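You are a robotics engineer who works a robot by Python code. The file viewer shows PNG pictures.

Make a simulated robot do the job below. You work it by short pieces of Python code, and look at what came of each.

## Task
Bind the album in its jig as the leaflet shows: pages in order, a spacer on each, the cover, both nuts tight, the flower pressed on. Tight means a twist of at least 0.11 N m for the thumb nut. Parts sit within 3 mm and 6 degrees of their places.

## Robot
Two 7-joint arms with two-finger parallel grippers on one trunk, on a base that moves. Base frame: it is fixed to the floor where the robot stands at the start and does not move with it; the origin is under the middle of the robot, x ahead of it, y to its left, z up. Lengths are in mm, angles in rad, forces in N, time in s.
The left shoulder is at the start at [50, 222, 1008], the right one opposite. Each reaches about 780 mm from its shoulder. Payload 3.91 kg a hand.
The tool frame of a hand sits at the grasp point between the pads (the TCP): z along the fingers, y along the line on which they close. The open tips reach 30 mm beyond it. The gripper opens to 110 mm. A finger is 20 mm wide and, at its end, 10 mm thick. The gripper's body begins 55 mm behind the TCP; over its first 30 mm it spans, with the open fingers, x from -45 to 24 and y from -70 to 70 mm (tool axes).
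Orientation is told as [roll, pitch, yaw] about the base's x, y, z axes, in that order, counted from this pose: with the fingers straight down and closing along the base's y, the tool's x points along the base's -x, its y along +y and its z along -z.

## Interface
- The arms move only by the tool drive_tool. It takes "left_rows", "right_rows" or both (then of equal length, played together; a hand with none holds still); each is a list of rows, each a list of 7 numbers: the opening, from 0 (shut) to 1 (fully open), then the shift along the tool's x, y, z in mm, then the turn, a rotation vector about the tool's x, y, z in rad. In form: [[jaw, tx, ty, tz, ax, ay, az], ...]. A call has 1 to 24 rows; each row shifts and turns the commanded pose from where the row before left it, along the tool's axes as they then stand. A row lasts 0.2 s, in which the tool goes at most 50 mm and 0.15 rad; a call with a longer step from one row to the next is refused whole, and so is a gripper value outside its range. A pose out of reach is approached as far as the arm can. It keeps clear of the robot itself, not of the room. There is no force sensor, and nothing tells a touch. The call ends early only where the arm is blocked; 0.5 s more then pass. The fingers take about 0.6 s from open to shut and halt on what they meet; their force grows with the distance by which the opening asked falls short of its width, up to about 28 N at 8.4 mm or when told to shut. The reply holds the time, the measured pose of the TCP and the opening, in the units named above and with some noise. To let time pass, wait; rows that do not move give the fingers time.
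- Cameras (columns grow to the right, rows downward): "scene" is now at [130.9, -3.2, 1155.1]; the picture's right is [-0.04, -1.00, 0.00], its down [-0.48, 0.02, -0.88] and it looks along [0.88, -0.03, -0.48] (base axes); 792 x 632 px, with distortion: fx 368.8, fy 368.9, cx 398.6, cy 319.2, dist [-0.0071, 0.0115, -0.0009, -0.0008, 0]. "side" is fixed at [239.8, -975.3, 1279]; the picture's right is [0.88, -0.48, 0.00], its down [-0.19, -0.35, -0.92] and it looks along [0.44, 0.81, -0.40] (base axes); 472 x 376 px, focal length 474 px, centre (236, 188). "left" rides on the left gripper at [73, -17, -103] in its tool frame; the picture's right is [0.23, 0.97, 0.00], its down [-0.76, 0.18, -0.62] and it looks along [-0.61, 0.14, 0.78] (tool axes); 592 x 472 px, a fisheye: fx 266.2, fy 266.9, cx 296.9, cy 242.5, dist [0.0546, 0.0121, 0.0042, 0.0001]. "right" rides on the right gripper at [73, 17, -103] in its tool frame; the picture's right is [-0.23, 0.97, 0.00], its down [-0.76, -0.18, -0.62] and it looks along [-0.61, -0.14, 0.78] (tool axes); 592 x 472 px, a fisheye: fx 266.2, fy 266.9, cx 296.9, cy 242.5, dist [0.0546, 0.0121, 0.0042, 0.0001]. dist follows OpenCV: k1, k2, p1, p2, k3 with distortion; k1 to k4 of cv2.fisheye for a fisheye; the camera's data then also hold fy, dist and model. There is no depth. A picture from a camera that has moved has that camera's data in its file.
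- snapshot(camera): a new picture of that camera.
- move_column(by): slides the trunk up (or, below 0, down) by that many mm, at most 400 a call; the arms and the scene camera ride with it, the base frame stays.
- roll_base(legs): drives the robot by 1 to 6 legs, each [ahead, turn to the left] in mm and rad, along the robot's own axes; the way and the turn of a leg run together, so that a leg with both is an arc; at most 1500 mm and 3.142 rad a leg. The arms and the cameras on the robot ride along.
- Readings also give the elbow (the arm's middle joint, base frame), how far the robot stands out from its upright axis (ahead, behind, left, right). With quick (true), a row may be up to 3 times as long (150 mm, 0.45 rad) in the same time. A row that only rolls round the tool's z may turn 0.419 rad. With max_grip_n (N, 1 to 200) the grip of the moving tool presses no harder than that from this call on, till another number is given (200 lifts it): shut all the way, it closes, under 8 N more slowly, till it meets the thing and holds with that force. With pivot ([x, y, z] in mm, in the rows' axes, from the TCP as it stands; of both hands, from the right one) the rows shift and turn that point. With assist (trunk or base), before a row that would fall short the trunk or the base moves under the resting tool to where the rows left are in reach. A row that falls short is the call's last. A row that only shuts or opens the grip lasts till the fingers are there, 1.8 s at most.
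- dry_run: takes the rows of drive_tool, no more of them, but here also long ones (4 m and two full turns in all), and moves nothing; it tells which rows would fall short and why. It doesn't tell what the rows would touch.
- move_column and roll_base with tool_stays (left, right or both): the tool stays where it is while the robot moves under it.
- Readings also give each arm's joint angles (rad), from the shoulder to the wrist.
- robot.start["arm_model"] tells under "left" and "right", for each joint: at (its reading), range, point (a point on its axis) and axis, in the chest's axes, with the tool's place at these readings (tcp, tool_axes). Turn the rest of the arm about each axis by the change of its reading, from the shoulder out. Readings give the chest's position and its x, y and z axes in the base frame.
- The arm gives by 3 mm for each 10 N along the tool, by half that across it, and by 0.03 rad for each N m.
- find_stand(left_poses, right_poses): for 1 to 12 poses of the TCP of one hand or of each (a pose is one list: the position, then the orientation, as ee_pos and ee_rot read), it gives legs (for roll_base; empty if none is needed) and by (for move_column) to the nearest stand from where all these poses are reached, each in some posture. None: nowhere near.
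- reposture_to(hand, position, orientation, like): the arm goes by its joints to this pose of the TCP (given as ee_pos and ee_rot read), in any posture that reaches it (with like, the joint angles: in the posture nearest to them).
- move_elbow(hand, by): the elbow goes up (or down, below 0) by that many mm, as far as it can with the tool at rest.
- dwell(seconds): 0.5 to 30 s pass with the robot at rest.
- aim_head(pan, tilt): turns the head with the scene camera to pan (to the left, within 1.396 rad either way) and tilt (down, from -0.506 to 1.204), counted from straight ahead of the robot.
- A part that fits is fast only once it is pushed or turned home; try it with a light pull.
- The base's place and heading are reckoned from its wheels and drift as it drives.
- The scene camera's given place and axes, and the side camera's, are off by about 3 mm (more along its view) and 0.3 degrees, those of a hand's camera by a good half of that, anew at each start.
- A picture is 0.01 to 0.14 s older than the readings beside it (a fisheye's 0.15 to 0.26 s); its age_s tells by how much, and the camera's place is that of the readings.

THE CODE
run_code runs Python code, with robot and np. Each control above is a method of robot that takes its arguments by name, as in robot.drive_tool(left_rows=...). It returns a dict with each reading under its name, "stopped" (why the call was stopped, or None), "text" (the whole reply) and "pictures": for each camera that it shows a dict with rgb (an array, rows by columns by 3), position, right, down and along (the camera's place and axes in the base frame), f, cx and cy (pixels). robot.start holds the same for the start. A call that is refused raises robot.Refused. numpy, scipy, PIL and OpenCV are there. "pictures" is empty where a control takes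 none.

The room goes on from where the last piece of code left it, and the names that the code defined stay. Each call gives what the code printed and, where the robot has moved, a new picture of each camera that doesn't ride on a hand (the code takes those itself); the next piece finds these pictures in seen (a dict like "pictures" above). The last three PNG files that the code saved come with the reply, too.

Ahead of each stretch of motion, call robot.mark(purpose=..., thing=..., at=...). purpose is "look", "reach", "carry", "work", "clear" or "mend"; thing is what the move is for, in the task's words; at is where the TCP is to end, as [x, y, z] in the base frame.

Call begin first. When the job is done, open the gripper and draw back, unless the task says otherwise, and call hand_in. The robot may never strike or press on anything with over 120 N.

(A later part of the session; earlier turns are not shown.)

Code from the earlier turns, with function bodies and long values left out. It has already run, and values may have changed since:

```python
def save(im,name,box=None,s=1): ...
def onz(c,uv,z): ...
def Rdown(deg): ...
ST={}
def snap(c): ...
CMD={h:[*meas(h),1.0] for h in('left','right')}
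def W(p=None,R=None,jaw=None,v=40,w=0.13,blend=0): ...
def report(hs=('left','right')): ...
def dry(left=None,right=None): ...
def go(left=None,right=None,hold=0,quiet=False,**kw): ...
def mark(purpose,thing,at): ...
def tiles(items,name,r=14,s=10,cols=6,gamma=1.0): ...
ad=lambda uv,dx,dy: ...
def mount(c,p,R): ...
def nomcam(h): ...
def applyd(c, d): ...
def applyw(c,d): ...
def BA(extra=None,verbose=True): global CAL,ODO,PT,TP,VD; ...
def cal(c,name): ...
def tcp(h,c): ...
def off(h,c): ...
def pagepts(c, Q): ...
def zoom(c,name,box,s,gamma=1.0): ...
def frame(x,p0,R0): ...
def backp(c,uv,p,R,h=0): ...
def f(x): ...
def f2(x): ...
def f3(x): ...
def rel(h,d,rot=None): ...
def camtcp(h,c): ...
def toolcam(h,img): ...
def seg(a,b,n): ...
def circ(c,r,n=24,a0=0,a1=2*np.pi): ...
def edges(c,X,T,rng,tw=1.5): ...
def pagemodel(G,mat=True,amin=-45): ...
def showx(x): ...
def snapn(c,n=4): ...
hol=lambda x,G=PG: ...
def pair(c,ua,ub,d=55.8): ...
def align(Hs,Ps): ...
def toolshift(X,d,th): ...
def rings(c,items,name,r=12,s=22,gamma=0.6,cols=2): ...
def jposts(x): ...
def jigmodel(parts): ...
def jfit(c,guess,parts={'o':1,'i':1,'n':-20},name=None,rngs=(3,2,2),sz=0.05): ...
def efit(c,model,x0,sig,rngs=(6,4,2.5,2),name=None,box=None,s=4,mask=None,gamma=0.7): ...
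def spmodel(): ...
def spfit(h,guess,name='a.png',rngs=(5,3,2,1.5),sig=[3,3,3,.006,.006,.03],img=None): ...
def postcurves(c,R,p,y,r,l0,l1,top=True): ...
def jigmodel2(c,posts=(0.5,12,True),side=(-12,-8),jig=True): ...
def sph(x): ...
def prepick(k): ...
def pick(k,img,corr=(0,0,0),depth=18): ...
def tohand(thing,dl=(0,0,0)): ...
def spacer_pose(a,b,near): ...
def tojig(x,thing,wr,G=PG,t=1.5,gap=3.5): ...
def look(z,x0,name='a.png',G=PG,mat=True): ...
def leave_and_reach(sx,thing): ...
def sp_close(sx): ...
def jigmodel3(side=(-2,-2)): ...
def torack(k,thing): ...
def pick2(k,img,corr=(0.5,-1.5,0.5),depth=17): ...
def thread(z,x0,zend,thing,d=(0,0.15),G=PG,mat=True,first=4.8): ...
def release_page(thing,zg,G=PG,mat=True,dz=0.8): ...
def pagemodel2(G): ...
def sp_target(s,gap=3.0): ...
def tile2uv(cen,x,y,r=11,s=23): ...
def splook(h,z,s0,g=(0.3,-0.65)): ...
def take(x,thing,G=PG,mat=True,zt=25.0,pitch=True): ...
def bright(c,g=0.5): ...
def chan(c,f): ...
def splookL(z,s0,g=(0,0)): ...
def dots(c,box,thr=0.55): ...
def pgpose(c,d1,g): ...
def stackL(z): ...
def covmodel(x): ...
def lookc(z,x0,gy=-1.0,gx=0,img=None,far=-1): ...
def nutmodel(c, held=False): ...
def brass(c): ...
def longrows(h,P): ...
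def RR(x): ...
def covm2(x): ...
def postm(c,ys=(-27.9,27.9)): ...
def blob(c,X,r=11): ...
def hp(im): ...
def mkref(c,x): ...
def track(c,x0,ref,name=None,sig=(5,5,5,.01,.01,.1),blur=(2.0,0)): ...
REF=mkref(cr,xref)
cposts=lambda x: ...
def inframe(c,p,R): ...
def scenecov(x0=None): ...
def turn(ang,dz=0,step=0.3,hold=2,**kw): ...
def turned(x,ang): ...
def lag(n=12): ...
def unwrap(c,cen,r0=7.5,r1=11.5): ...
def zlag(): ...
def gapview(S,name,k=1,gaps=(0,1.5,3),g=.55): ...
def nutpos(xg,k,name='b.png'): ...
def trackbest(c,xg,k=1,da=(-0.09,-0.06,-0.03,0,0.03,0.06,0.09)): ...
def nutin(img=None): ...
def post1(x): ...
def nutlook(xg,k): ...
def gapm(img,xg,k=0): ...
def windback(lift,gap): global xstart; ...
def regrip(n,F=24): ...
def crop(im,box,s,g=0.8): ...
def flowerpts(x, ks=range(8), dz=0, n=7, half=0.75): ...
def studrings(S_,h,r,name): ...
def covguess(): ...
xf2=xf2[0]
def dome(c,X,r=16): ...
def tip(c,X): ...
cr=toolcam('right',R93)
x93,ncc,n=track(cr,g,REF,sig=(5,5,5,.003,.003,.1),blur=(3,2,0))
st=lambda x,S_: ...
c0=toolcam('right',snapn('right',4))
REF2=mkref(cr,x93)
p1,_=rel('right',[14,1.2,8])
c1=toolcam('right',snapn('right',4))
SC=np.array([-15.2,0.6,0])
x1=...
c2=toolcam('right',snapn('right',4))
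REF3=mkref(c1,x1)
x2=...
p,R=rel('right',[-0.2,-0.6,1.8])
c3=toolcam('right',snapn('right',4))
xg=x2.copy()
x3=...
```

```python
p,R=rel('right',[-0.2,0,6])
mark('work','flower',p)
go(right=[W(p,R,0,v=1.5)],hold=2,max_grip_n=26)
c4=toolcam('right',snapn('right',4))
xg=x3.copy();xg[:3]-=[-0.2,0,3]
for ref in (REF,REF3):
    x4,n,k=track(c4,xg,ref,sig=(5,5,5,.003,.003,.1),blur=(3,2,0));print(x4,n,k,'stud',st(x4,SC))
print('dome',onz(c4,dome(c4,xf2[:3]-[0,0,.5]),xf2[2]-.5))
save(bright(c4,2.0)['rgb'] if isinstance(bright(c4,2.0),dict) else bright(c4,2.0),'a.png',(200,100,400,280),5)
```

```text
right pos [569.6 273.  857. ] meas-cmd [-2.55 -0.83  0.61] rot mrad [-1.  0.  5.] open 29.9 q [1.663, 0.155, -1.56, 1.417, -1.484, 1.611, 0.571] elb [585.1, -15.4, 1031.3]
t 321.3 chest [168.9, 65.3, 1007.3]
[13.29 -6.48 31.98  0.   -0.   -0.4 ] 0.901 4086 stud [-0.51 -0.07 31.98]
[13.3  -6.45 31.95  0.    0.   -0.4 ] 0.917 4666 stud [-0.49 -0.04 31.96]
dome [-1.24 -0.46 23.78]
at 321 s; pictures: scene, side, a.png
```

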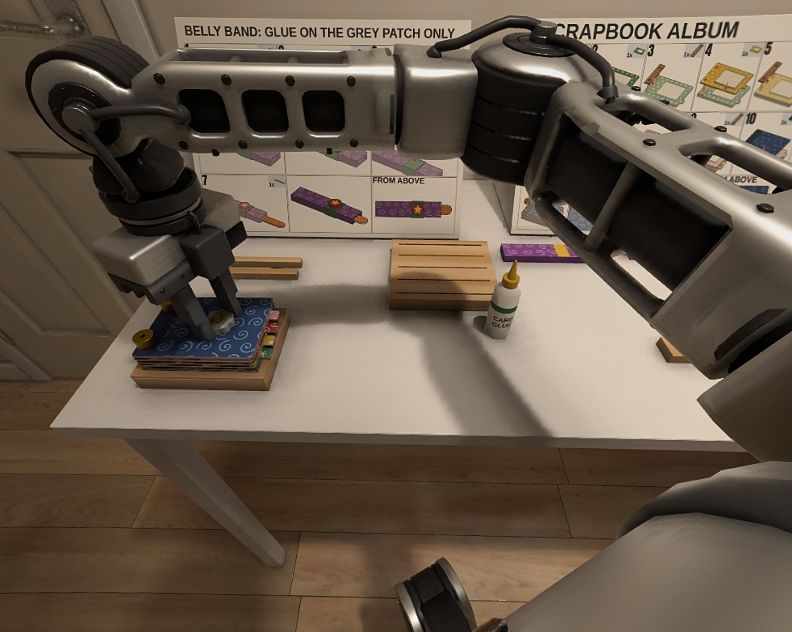

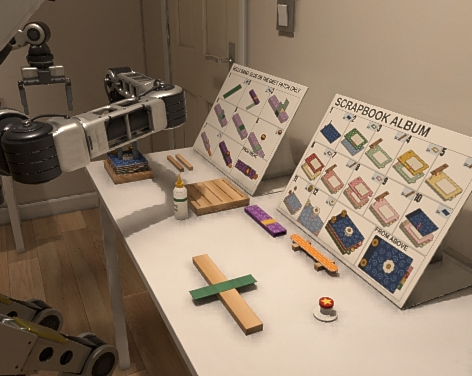

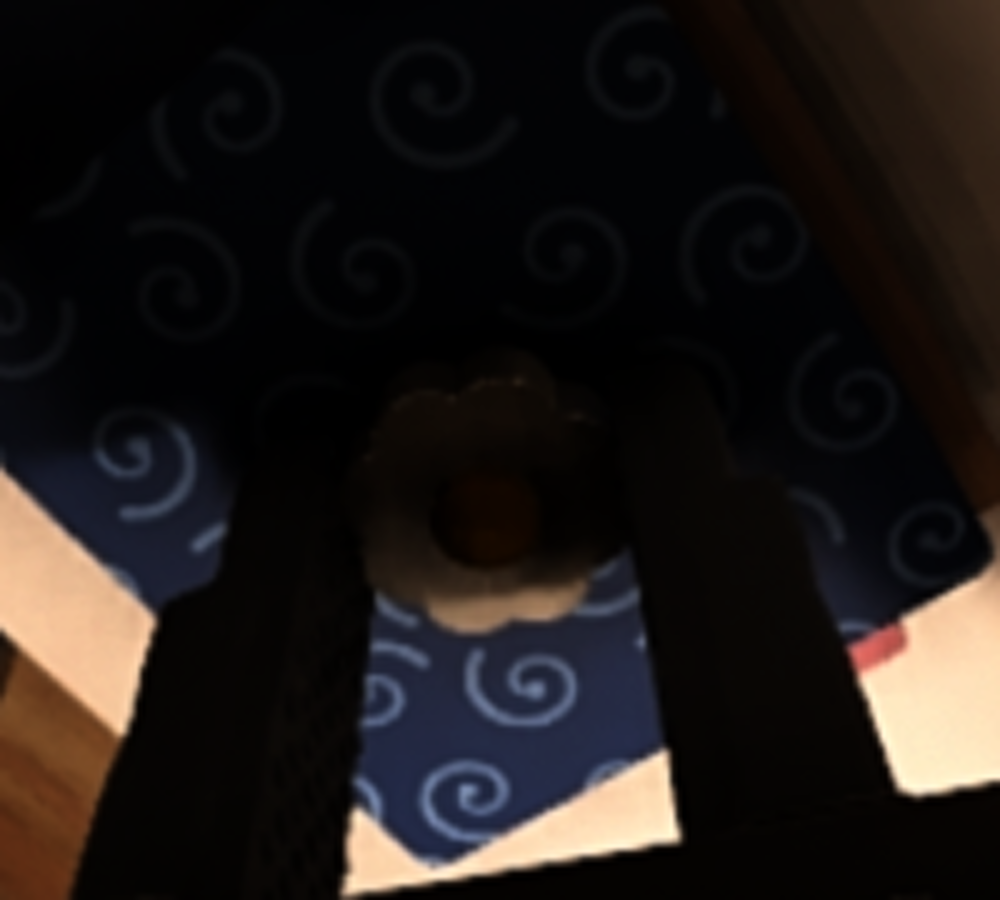

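```python
P4=CMD['right'][0].copy()
p,R=rel('right',[0,0,4.5])
mark('work','flower',p)
go(right=[W(p,R,0,v=1.5)],hold=2,max_grip_n=26)
c5=toolcam('right',snapn('right',4))
REF4=mkref(c4,x4)
xg=x4.copy();xg[:3]-=[0,0,.5]
for ref in (REF,REF4):
    x5,n,k=track(c5,xg,ref,sig=(5,5,5,.003,.003,.1),blur=(3,2,0));print(x5,n,k,'stud',st(x5,SC))
print('dome',onz(c5,dome(c5,xf2[:3]-[0,0,.5]),xf2[2]-.5))
b=bright(c5,0.6);save(b['rgb'] if isinstance(b,dict) else b,'a.png',(200,100,400,280),5)
```

```text
right pos [569.8 272.8 856.7] meas-cmd [-2.35 -1.03  4.81] rot mrad [3. 4. 4.] open 29.9 q [1.66, 0.157, -1.56, 1.417, -1.484, 1.607, 0.567] elb [585.1, -15.4, 1031.3]
t 322.8 chest [167.1, 65.1, 1007.8]
[13.73 -6.66 31.44 -0.    0.   -0.4 ] 0.908 4098 stud [-0.04 -0.22 31.43]
[13.74 -6.64 31.4  -0.    0.   -0.4 ] 0.994 4676 stud [-0.04 -0.18 31.4 ]
dome [-1.25 -0.45 23.78]
at 323 s; pictures: scene, side, a.png
```

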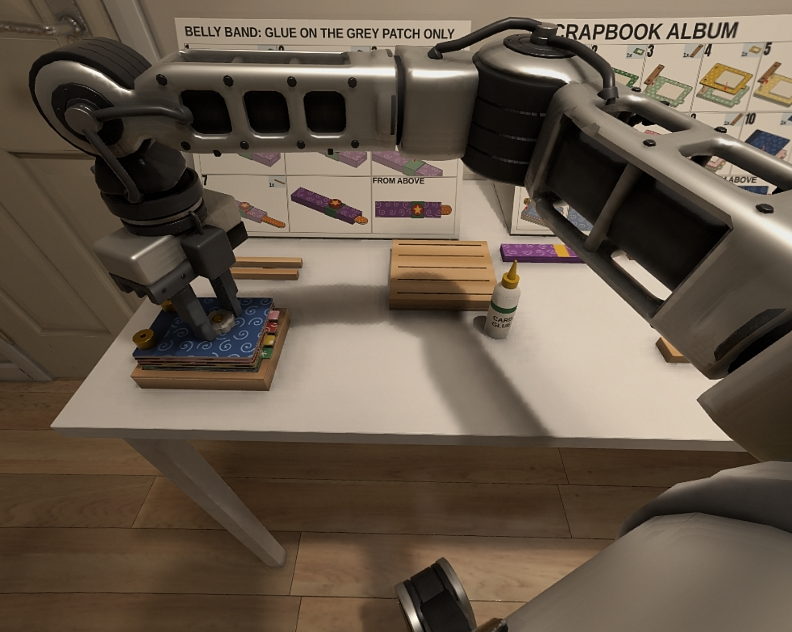

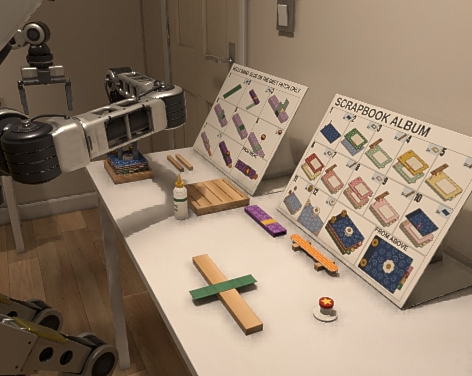

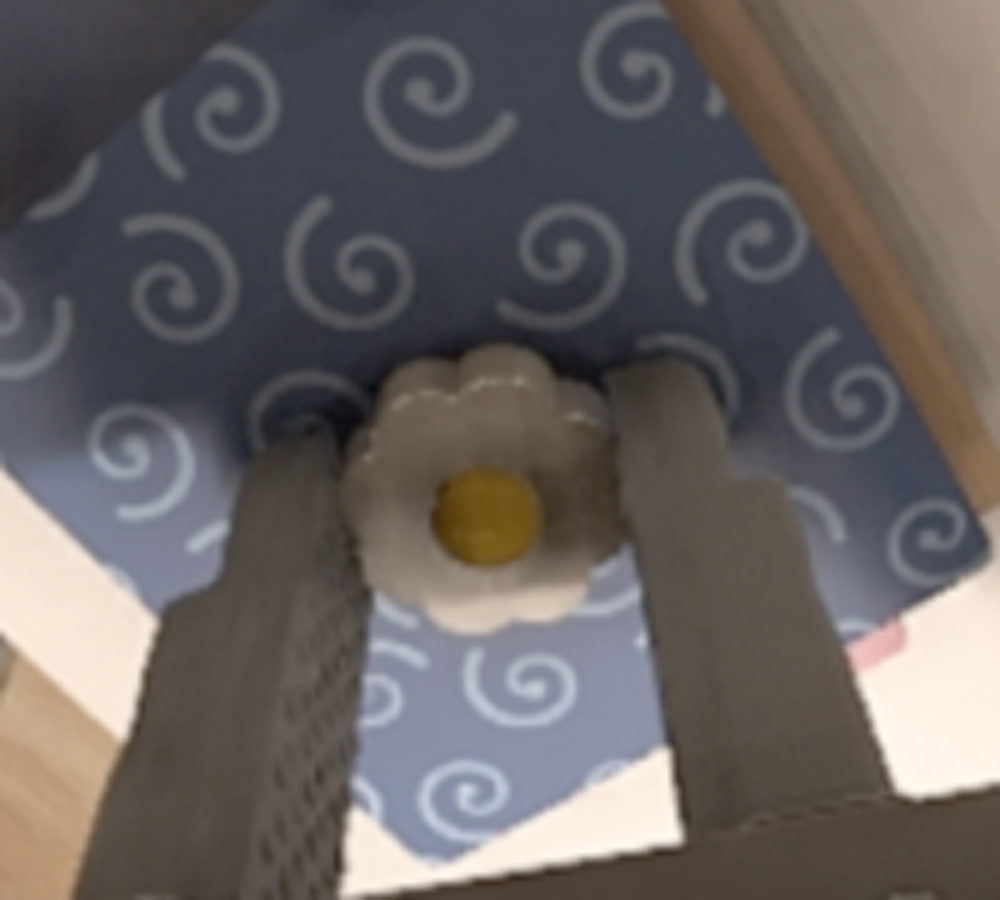

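```python
p,R=rel('right',[0,0,2.2])
go(right=[W(p,R,0,v=1.2)],hold=1,max_grip_n=26)
c6=toolcam('right',snapn('right',4))
x6,n,k=track(c6,x5,REF4,sig=(5,5,5,.003,.003,.1),blur=(2,0));print(x6,n,k,'stud',st(x6,SC))
print('dome',onz(c6,dome(c6,xf2[:3]-[0,0,.5]),xf2[2]-.5))
S6=snapn('scene',4)
p=CMD['right'][0].copy();p[2]=859.6
mark('work','flower',p)
go(right=[W(p,R,0,v=2.5)],hold=2,max_grip_n=26)
c7=toolcam('right',snapn('right',4))
for sg in ((5,5,5,.003,.003,.1),(5,5,5,.05,.05,.1)):
    x7,n,k=track(c7,x6,REF4,sig=sg,blur=(2,0));print(np.round(x7,3).tolist(),n,k,'stud',st(x7,SC))
print('dome',onz(c7,dome(c7,xf2[:3]-[0,0,.5]),xf2[2]-.5))
S7=snapn('scene',4)
save(np.hstack([S6['rgb'][280:400,120:310],S7['rgb'][280:400,120:310]]),'c.png',None,5)
```

```text
right pos [569.8 272.8 856.7] meas-cmd [-2.35 -1.03  7.01] rot mrad [2. 2. 4.] open 29.9 q [1.66, 0.157, -1.56, 1.417, -1.485, 1.606, 0.567] elb [585.1, -15.4, 1031.3]
t 323.5 chest [166.9, 64.9, 1007.8]
[13.74 -6.64 31.37 -0.    0.   -0.4 ] 0.993 4675 stud [-0.03 -0.18 31.37]
dome [-1.27 -0.44 23.78]
right pos [570.  273.2 857.5] meas-cmd [-2.15 -0.63 -2.1 ] rot mrad [-4.  4.  4.] open 29.9 q [1.663, 0.154, -1.56, 1.414, -1.48, 1.613, 0.565] elb [587.5, -13.6, 1036.7]
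t 325.2 chest [168.5, 65.8, 1006.7]
[13.742, -6.651, 31.41, -0.004, 0.0, -0.399] 0.995 4675 stud [-0.03 -0.19 31.39]
[13.741, -6.654, 31.415, -0.005, -0.0, -0.399] 0.995 4678 stud [-0.03 -0.19 31.38]
dome [-1.23 -0.47 23.78]
at 325 s; pictures: scene, side, c.png
```

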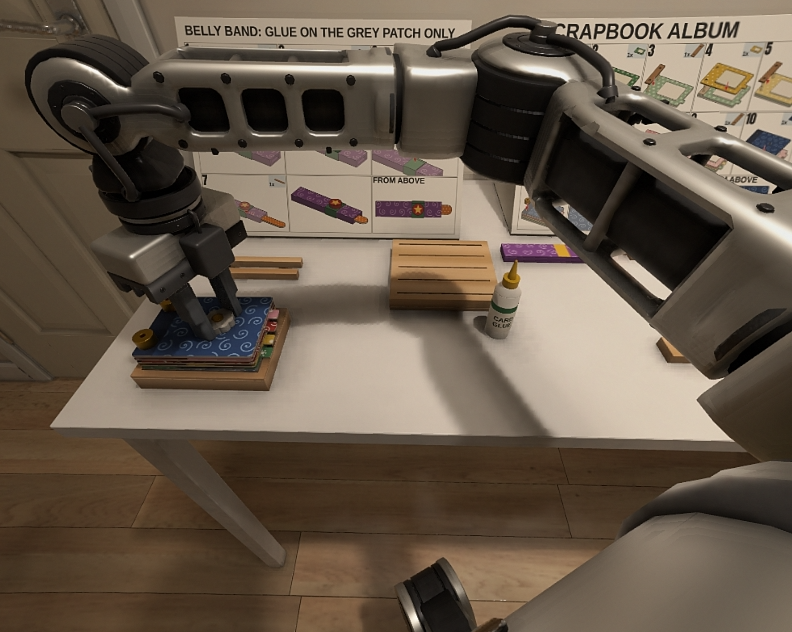

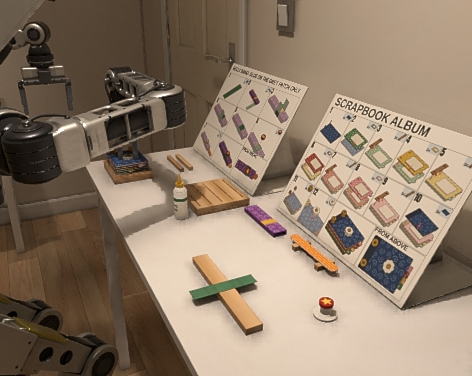

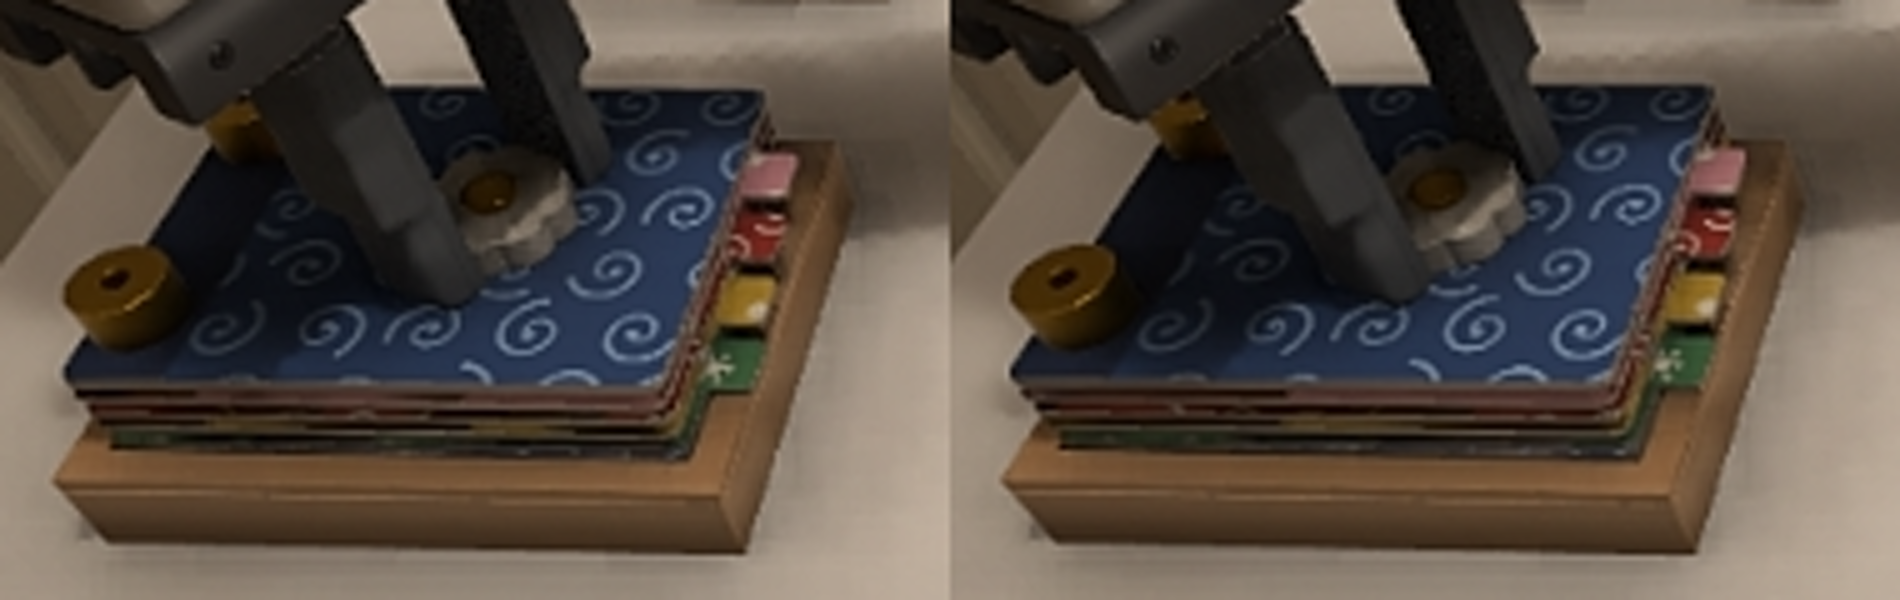

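```python
R=CMD['right'][1]
p=CMD['right'][0].copy();p[2]=856.3
pe=np.array([520,170,975.])
path=[W(p+[0,0,45],R,0.6,v=20,blend=15),W(pe,Rdown(-100),0.8,v=35)]
try: print(dry(right=path))
except Exception as e: print('dry',e)
mark('work','flower',p)
go(right=[W(p,R,0,v=3)],max_grip_n=26,quiet=True)
mark('clear','flower',pe)
go(right=[W(p,R,0.42)],hold=1,quiet=True)
print(ST['right_opening'])
c8=toolcam('right',snap('right'))
if ST['right_opening']>38:
    go(right=path,hold=1)
S8=snapn('scene',6)
save(S8['rgb'],'c.png',(120,280,310,400),7)
c9=toolcam('right',snapn('right',4));save(c9['rgb'],'a.png',None,2)
```

```text
rows 7
every row is in reach
None
46.0
right pos [518.2 168.8 972.3] meas-cmd [-1.8 -1.2 -2.7] rot mrad [ 2. -2.  1.] open 88.0 q [1.901, 0.435, -1.401, 1.833, -1.197, 1.778, 0.499] elb [589.7, -100.8, 1091.8]
t 329.2 chest [169.2, 64.9, 1001.9]
at 329 s; pictures: scene, side, c.png, a.png
```

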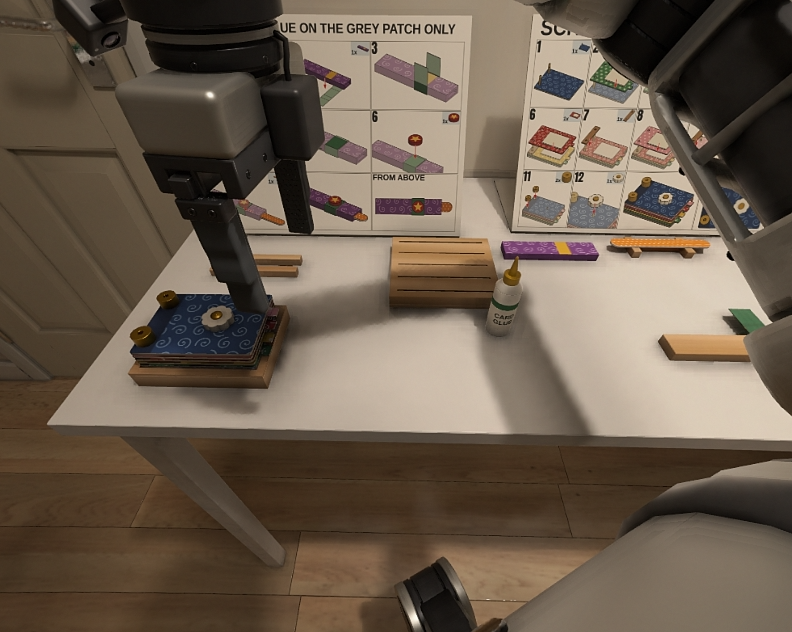

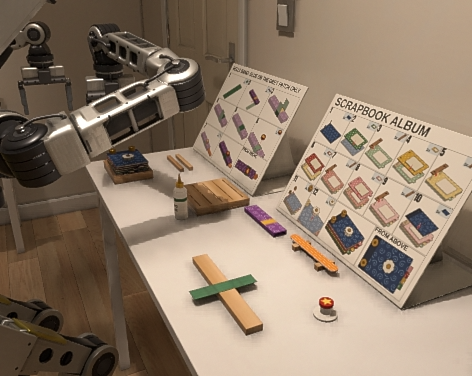

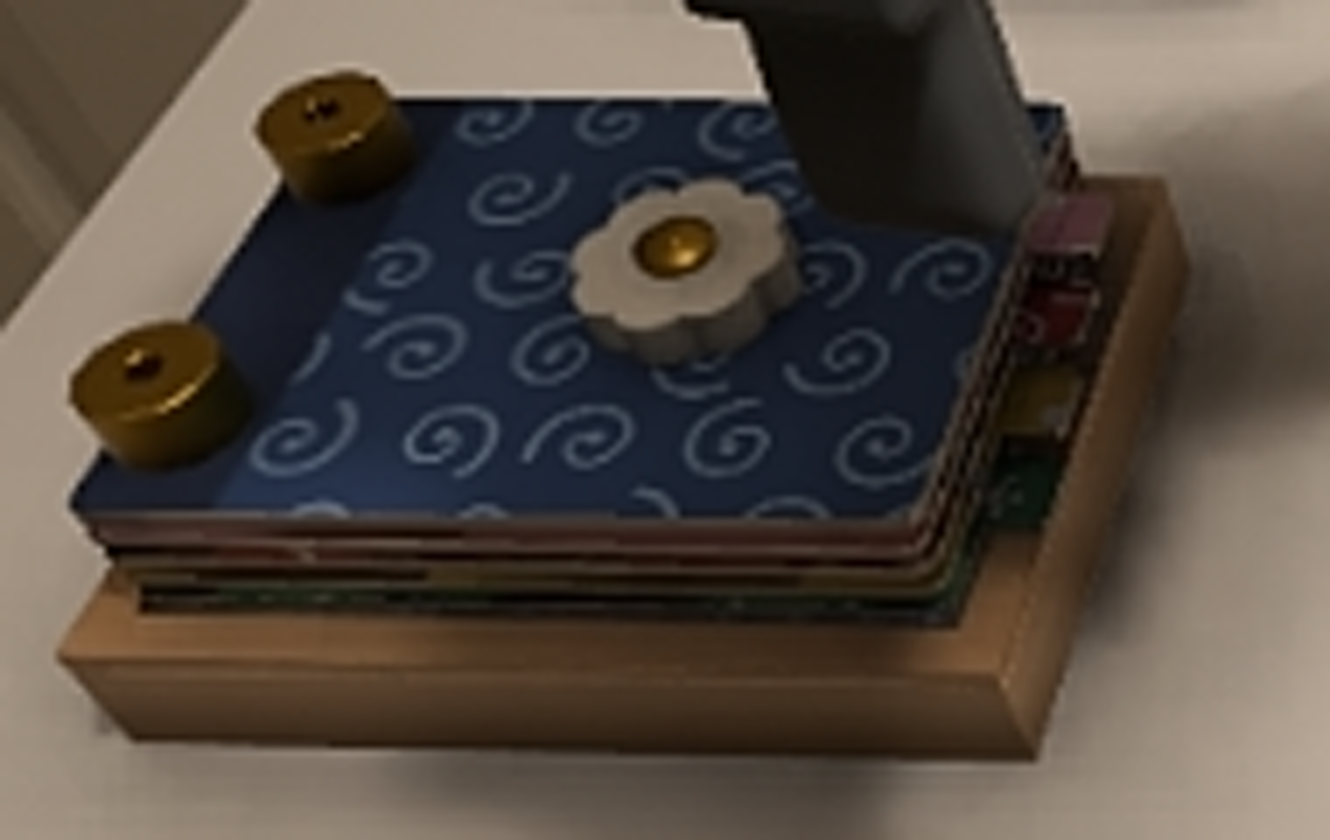

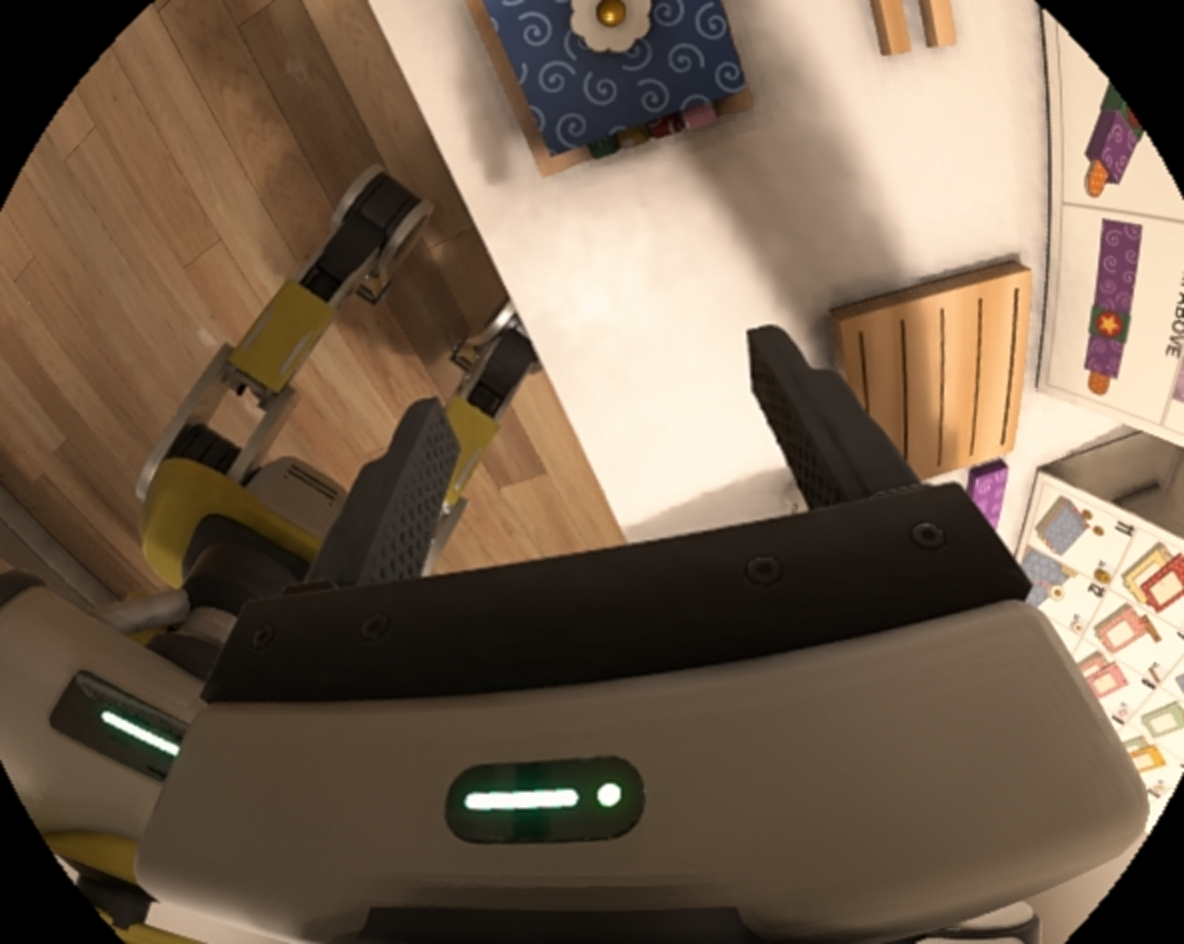

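```python
s=snapn('side',8);s0=robot.start['pictures']['side']
save(np.hstack([s0['rgb'][110:376,70:472],s['rgb'][110:376,70:472]]),'a.png',None,2.4)
l=snapn('left',4);save(l['rgb'],'b.png',None,2)
save(s['rgb'],'c.png',(90,135,170,195),12)
report()
```

```text
left pos [405.1 488.3 960.8] meas-cmd [ 0.1 -1.7  0.8] rot mrad [-2.  3.  2.] open 109.0 q [2.108, 1.07, -1.733, 1.866, 1.913, -1.796, -1.236] elb [140.1, 573.9, 1081.2]
right pos [518.2 168.8 972.3] meas-cmd [-1.8 -1.2 -2.7] rot mrad [ 2. -2.  1.] open 88.0 q [1.901, 0.435, -1.401, 1.833, -1.197, 1.778, 0.499] elb [589.7, -100.8, 1091.8]
t 329.2 chest [169.2, 64.9, 1001.9]
at 329 s; pictures: a.png, b.png, c.png
```

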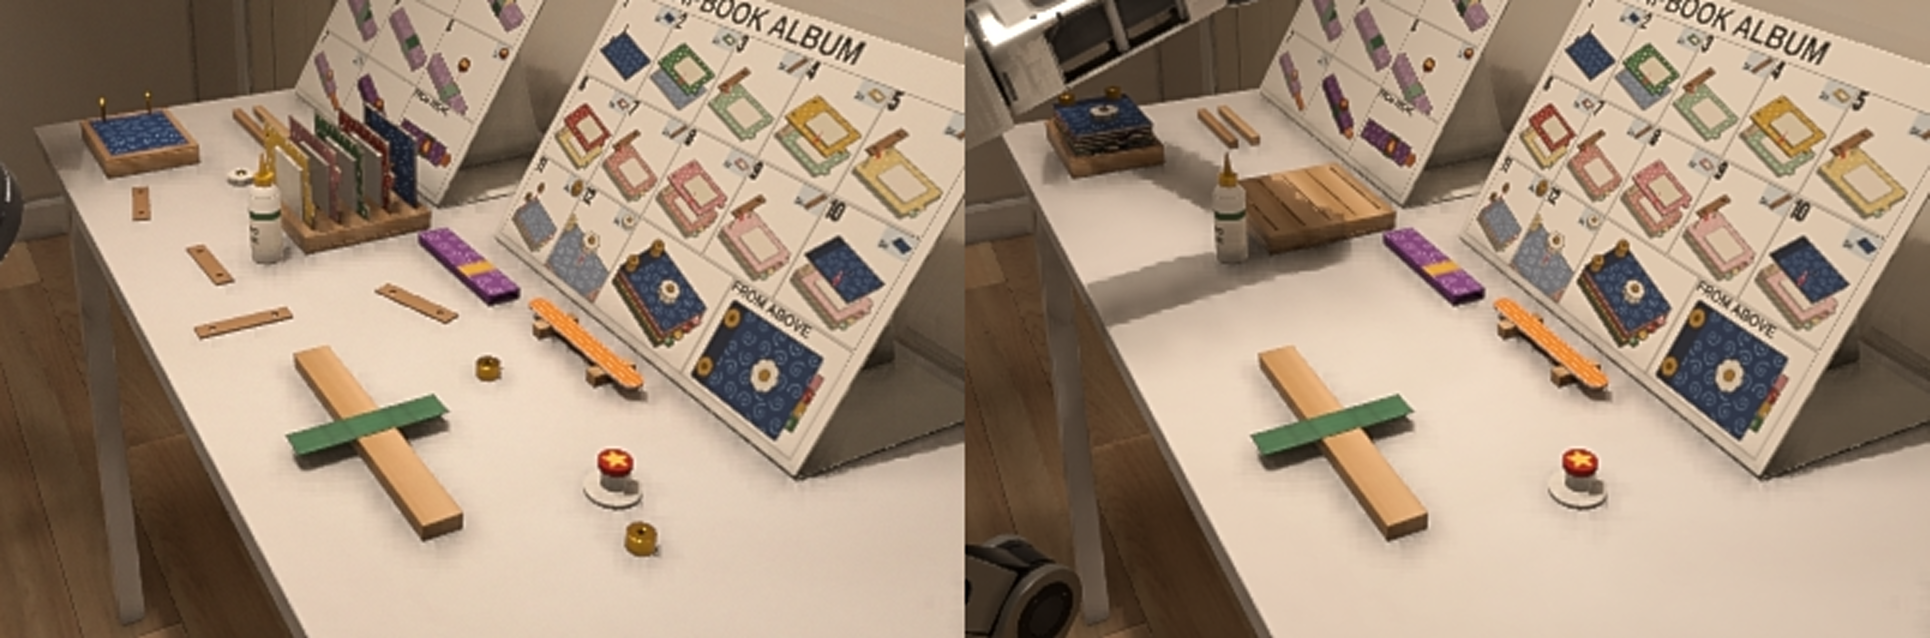

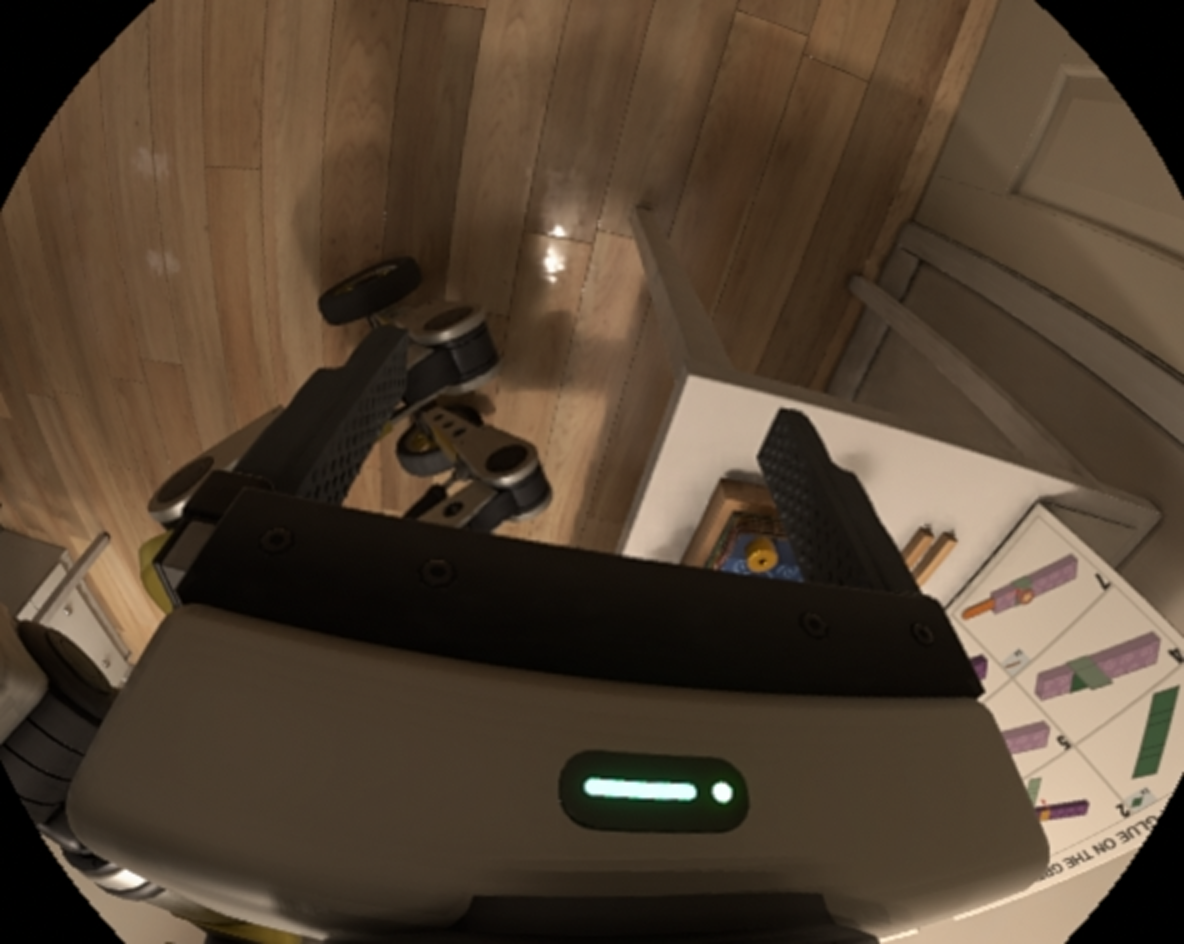

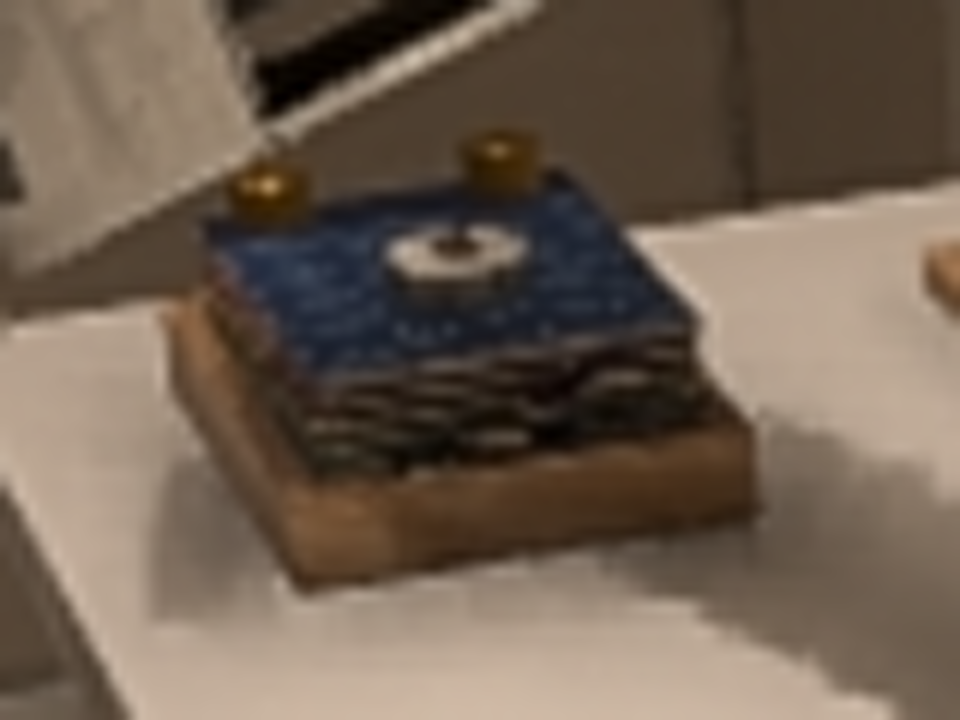

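Request:
hand_in()

```text
Handed in.
```

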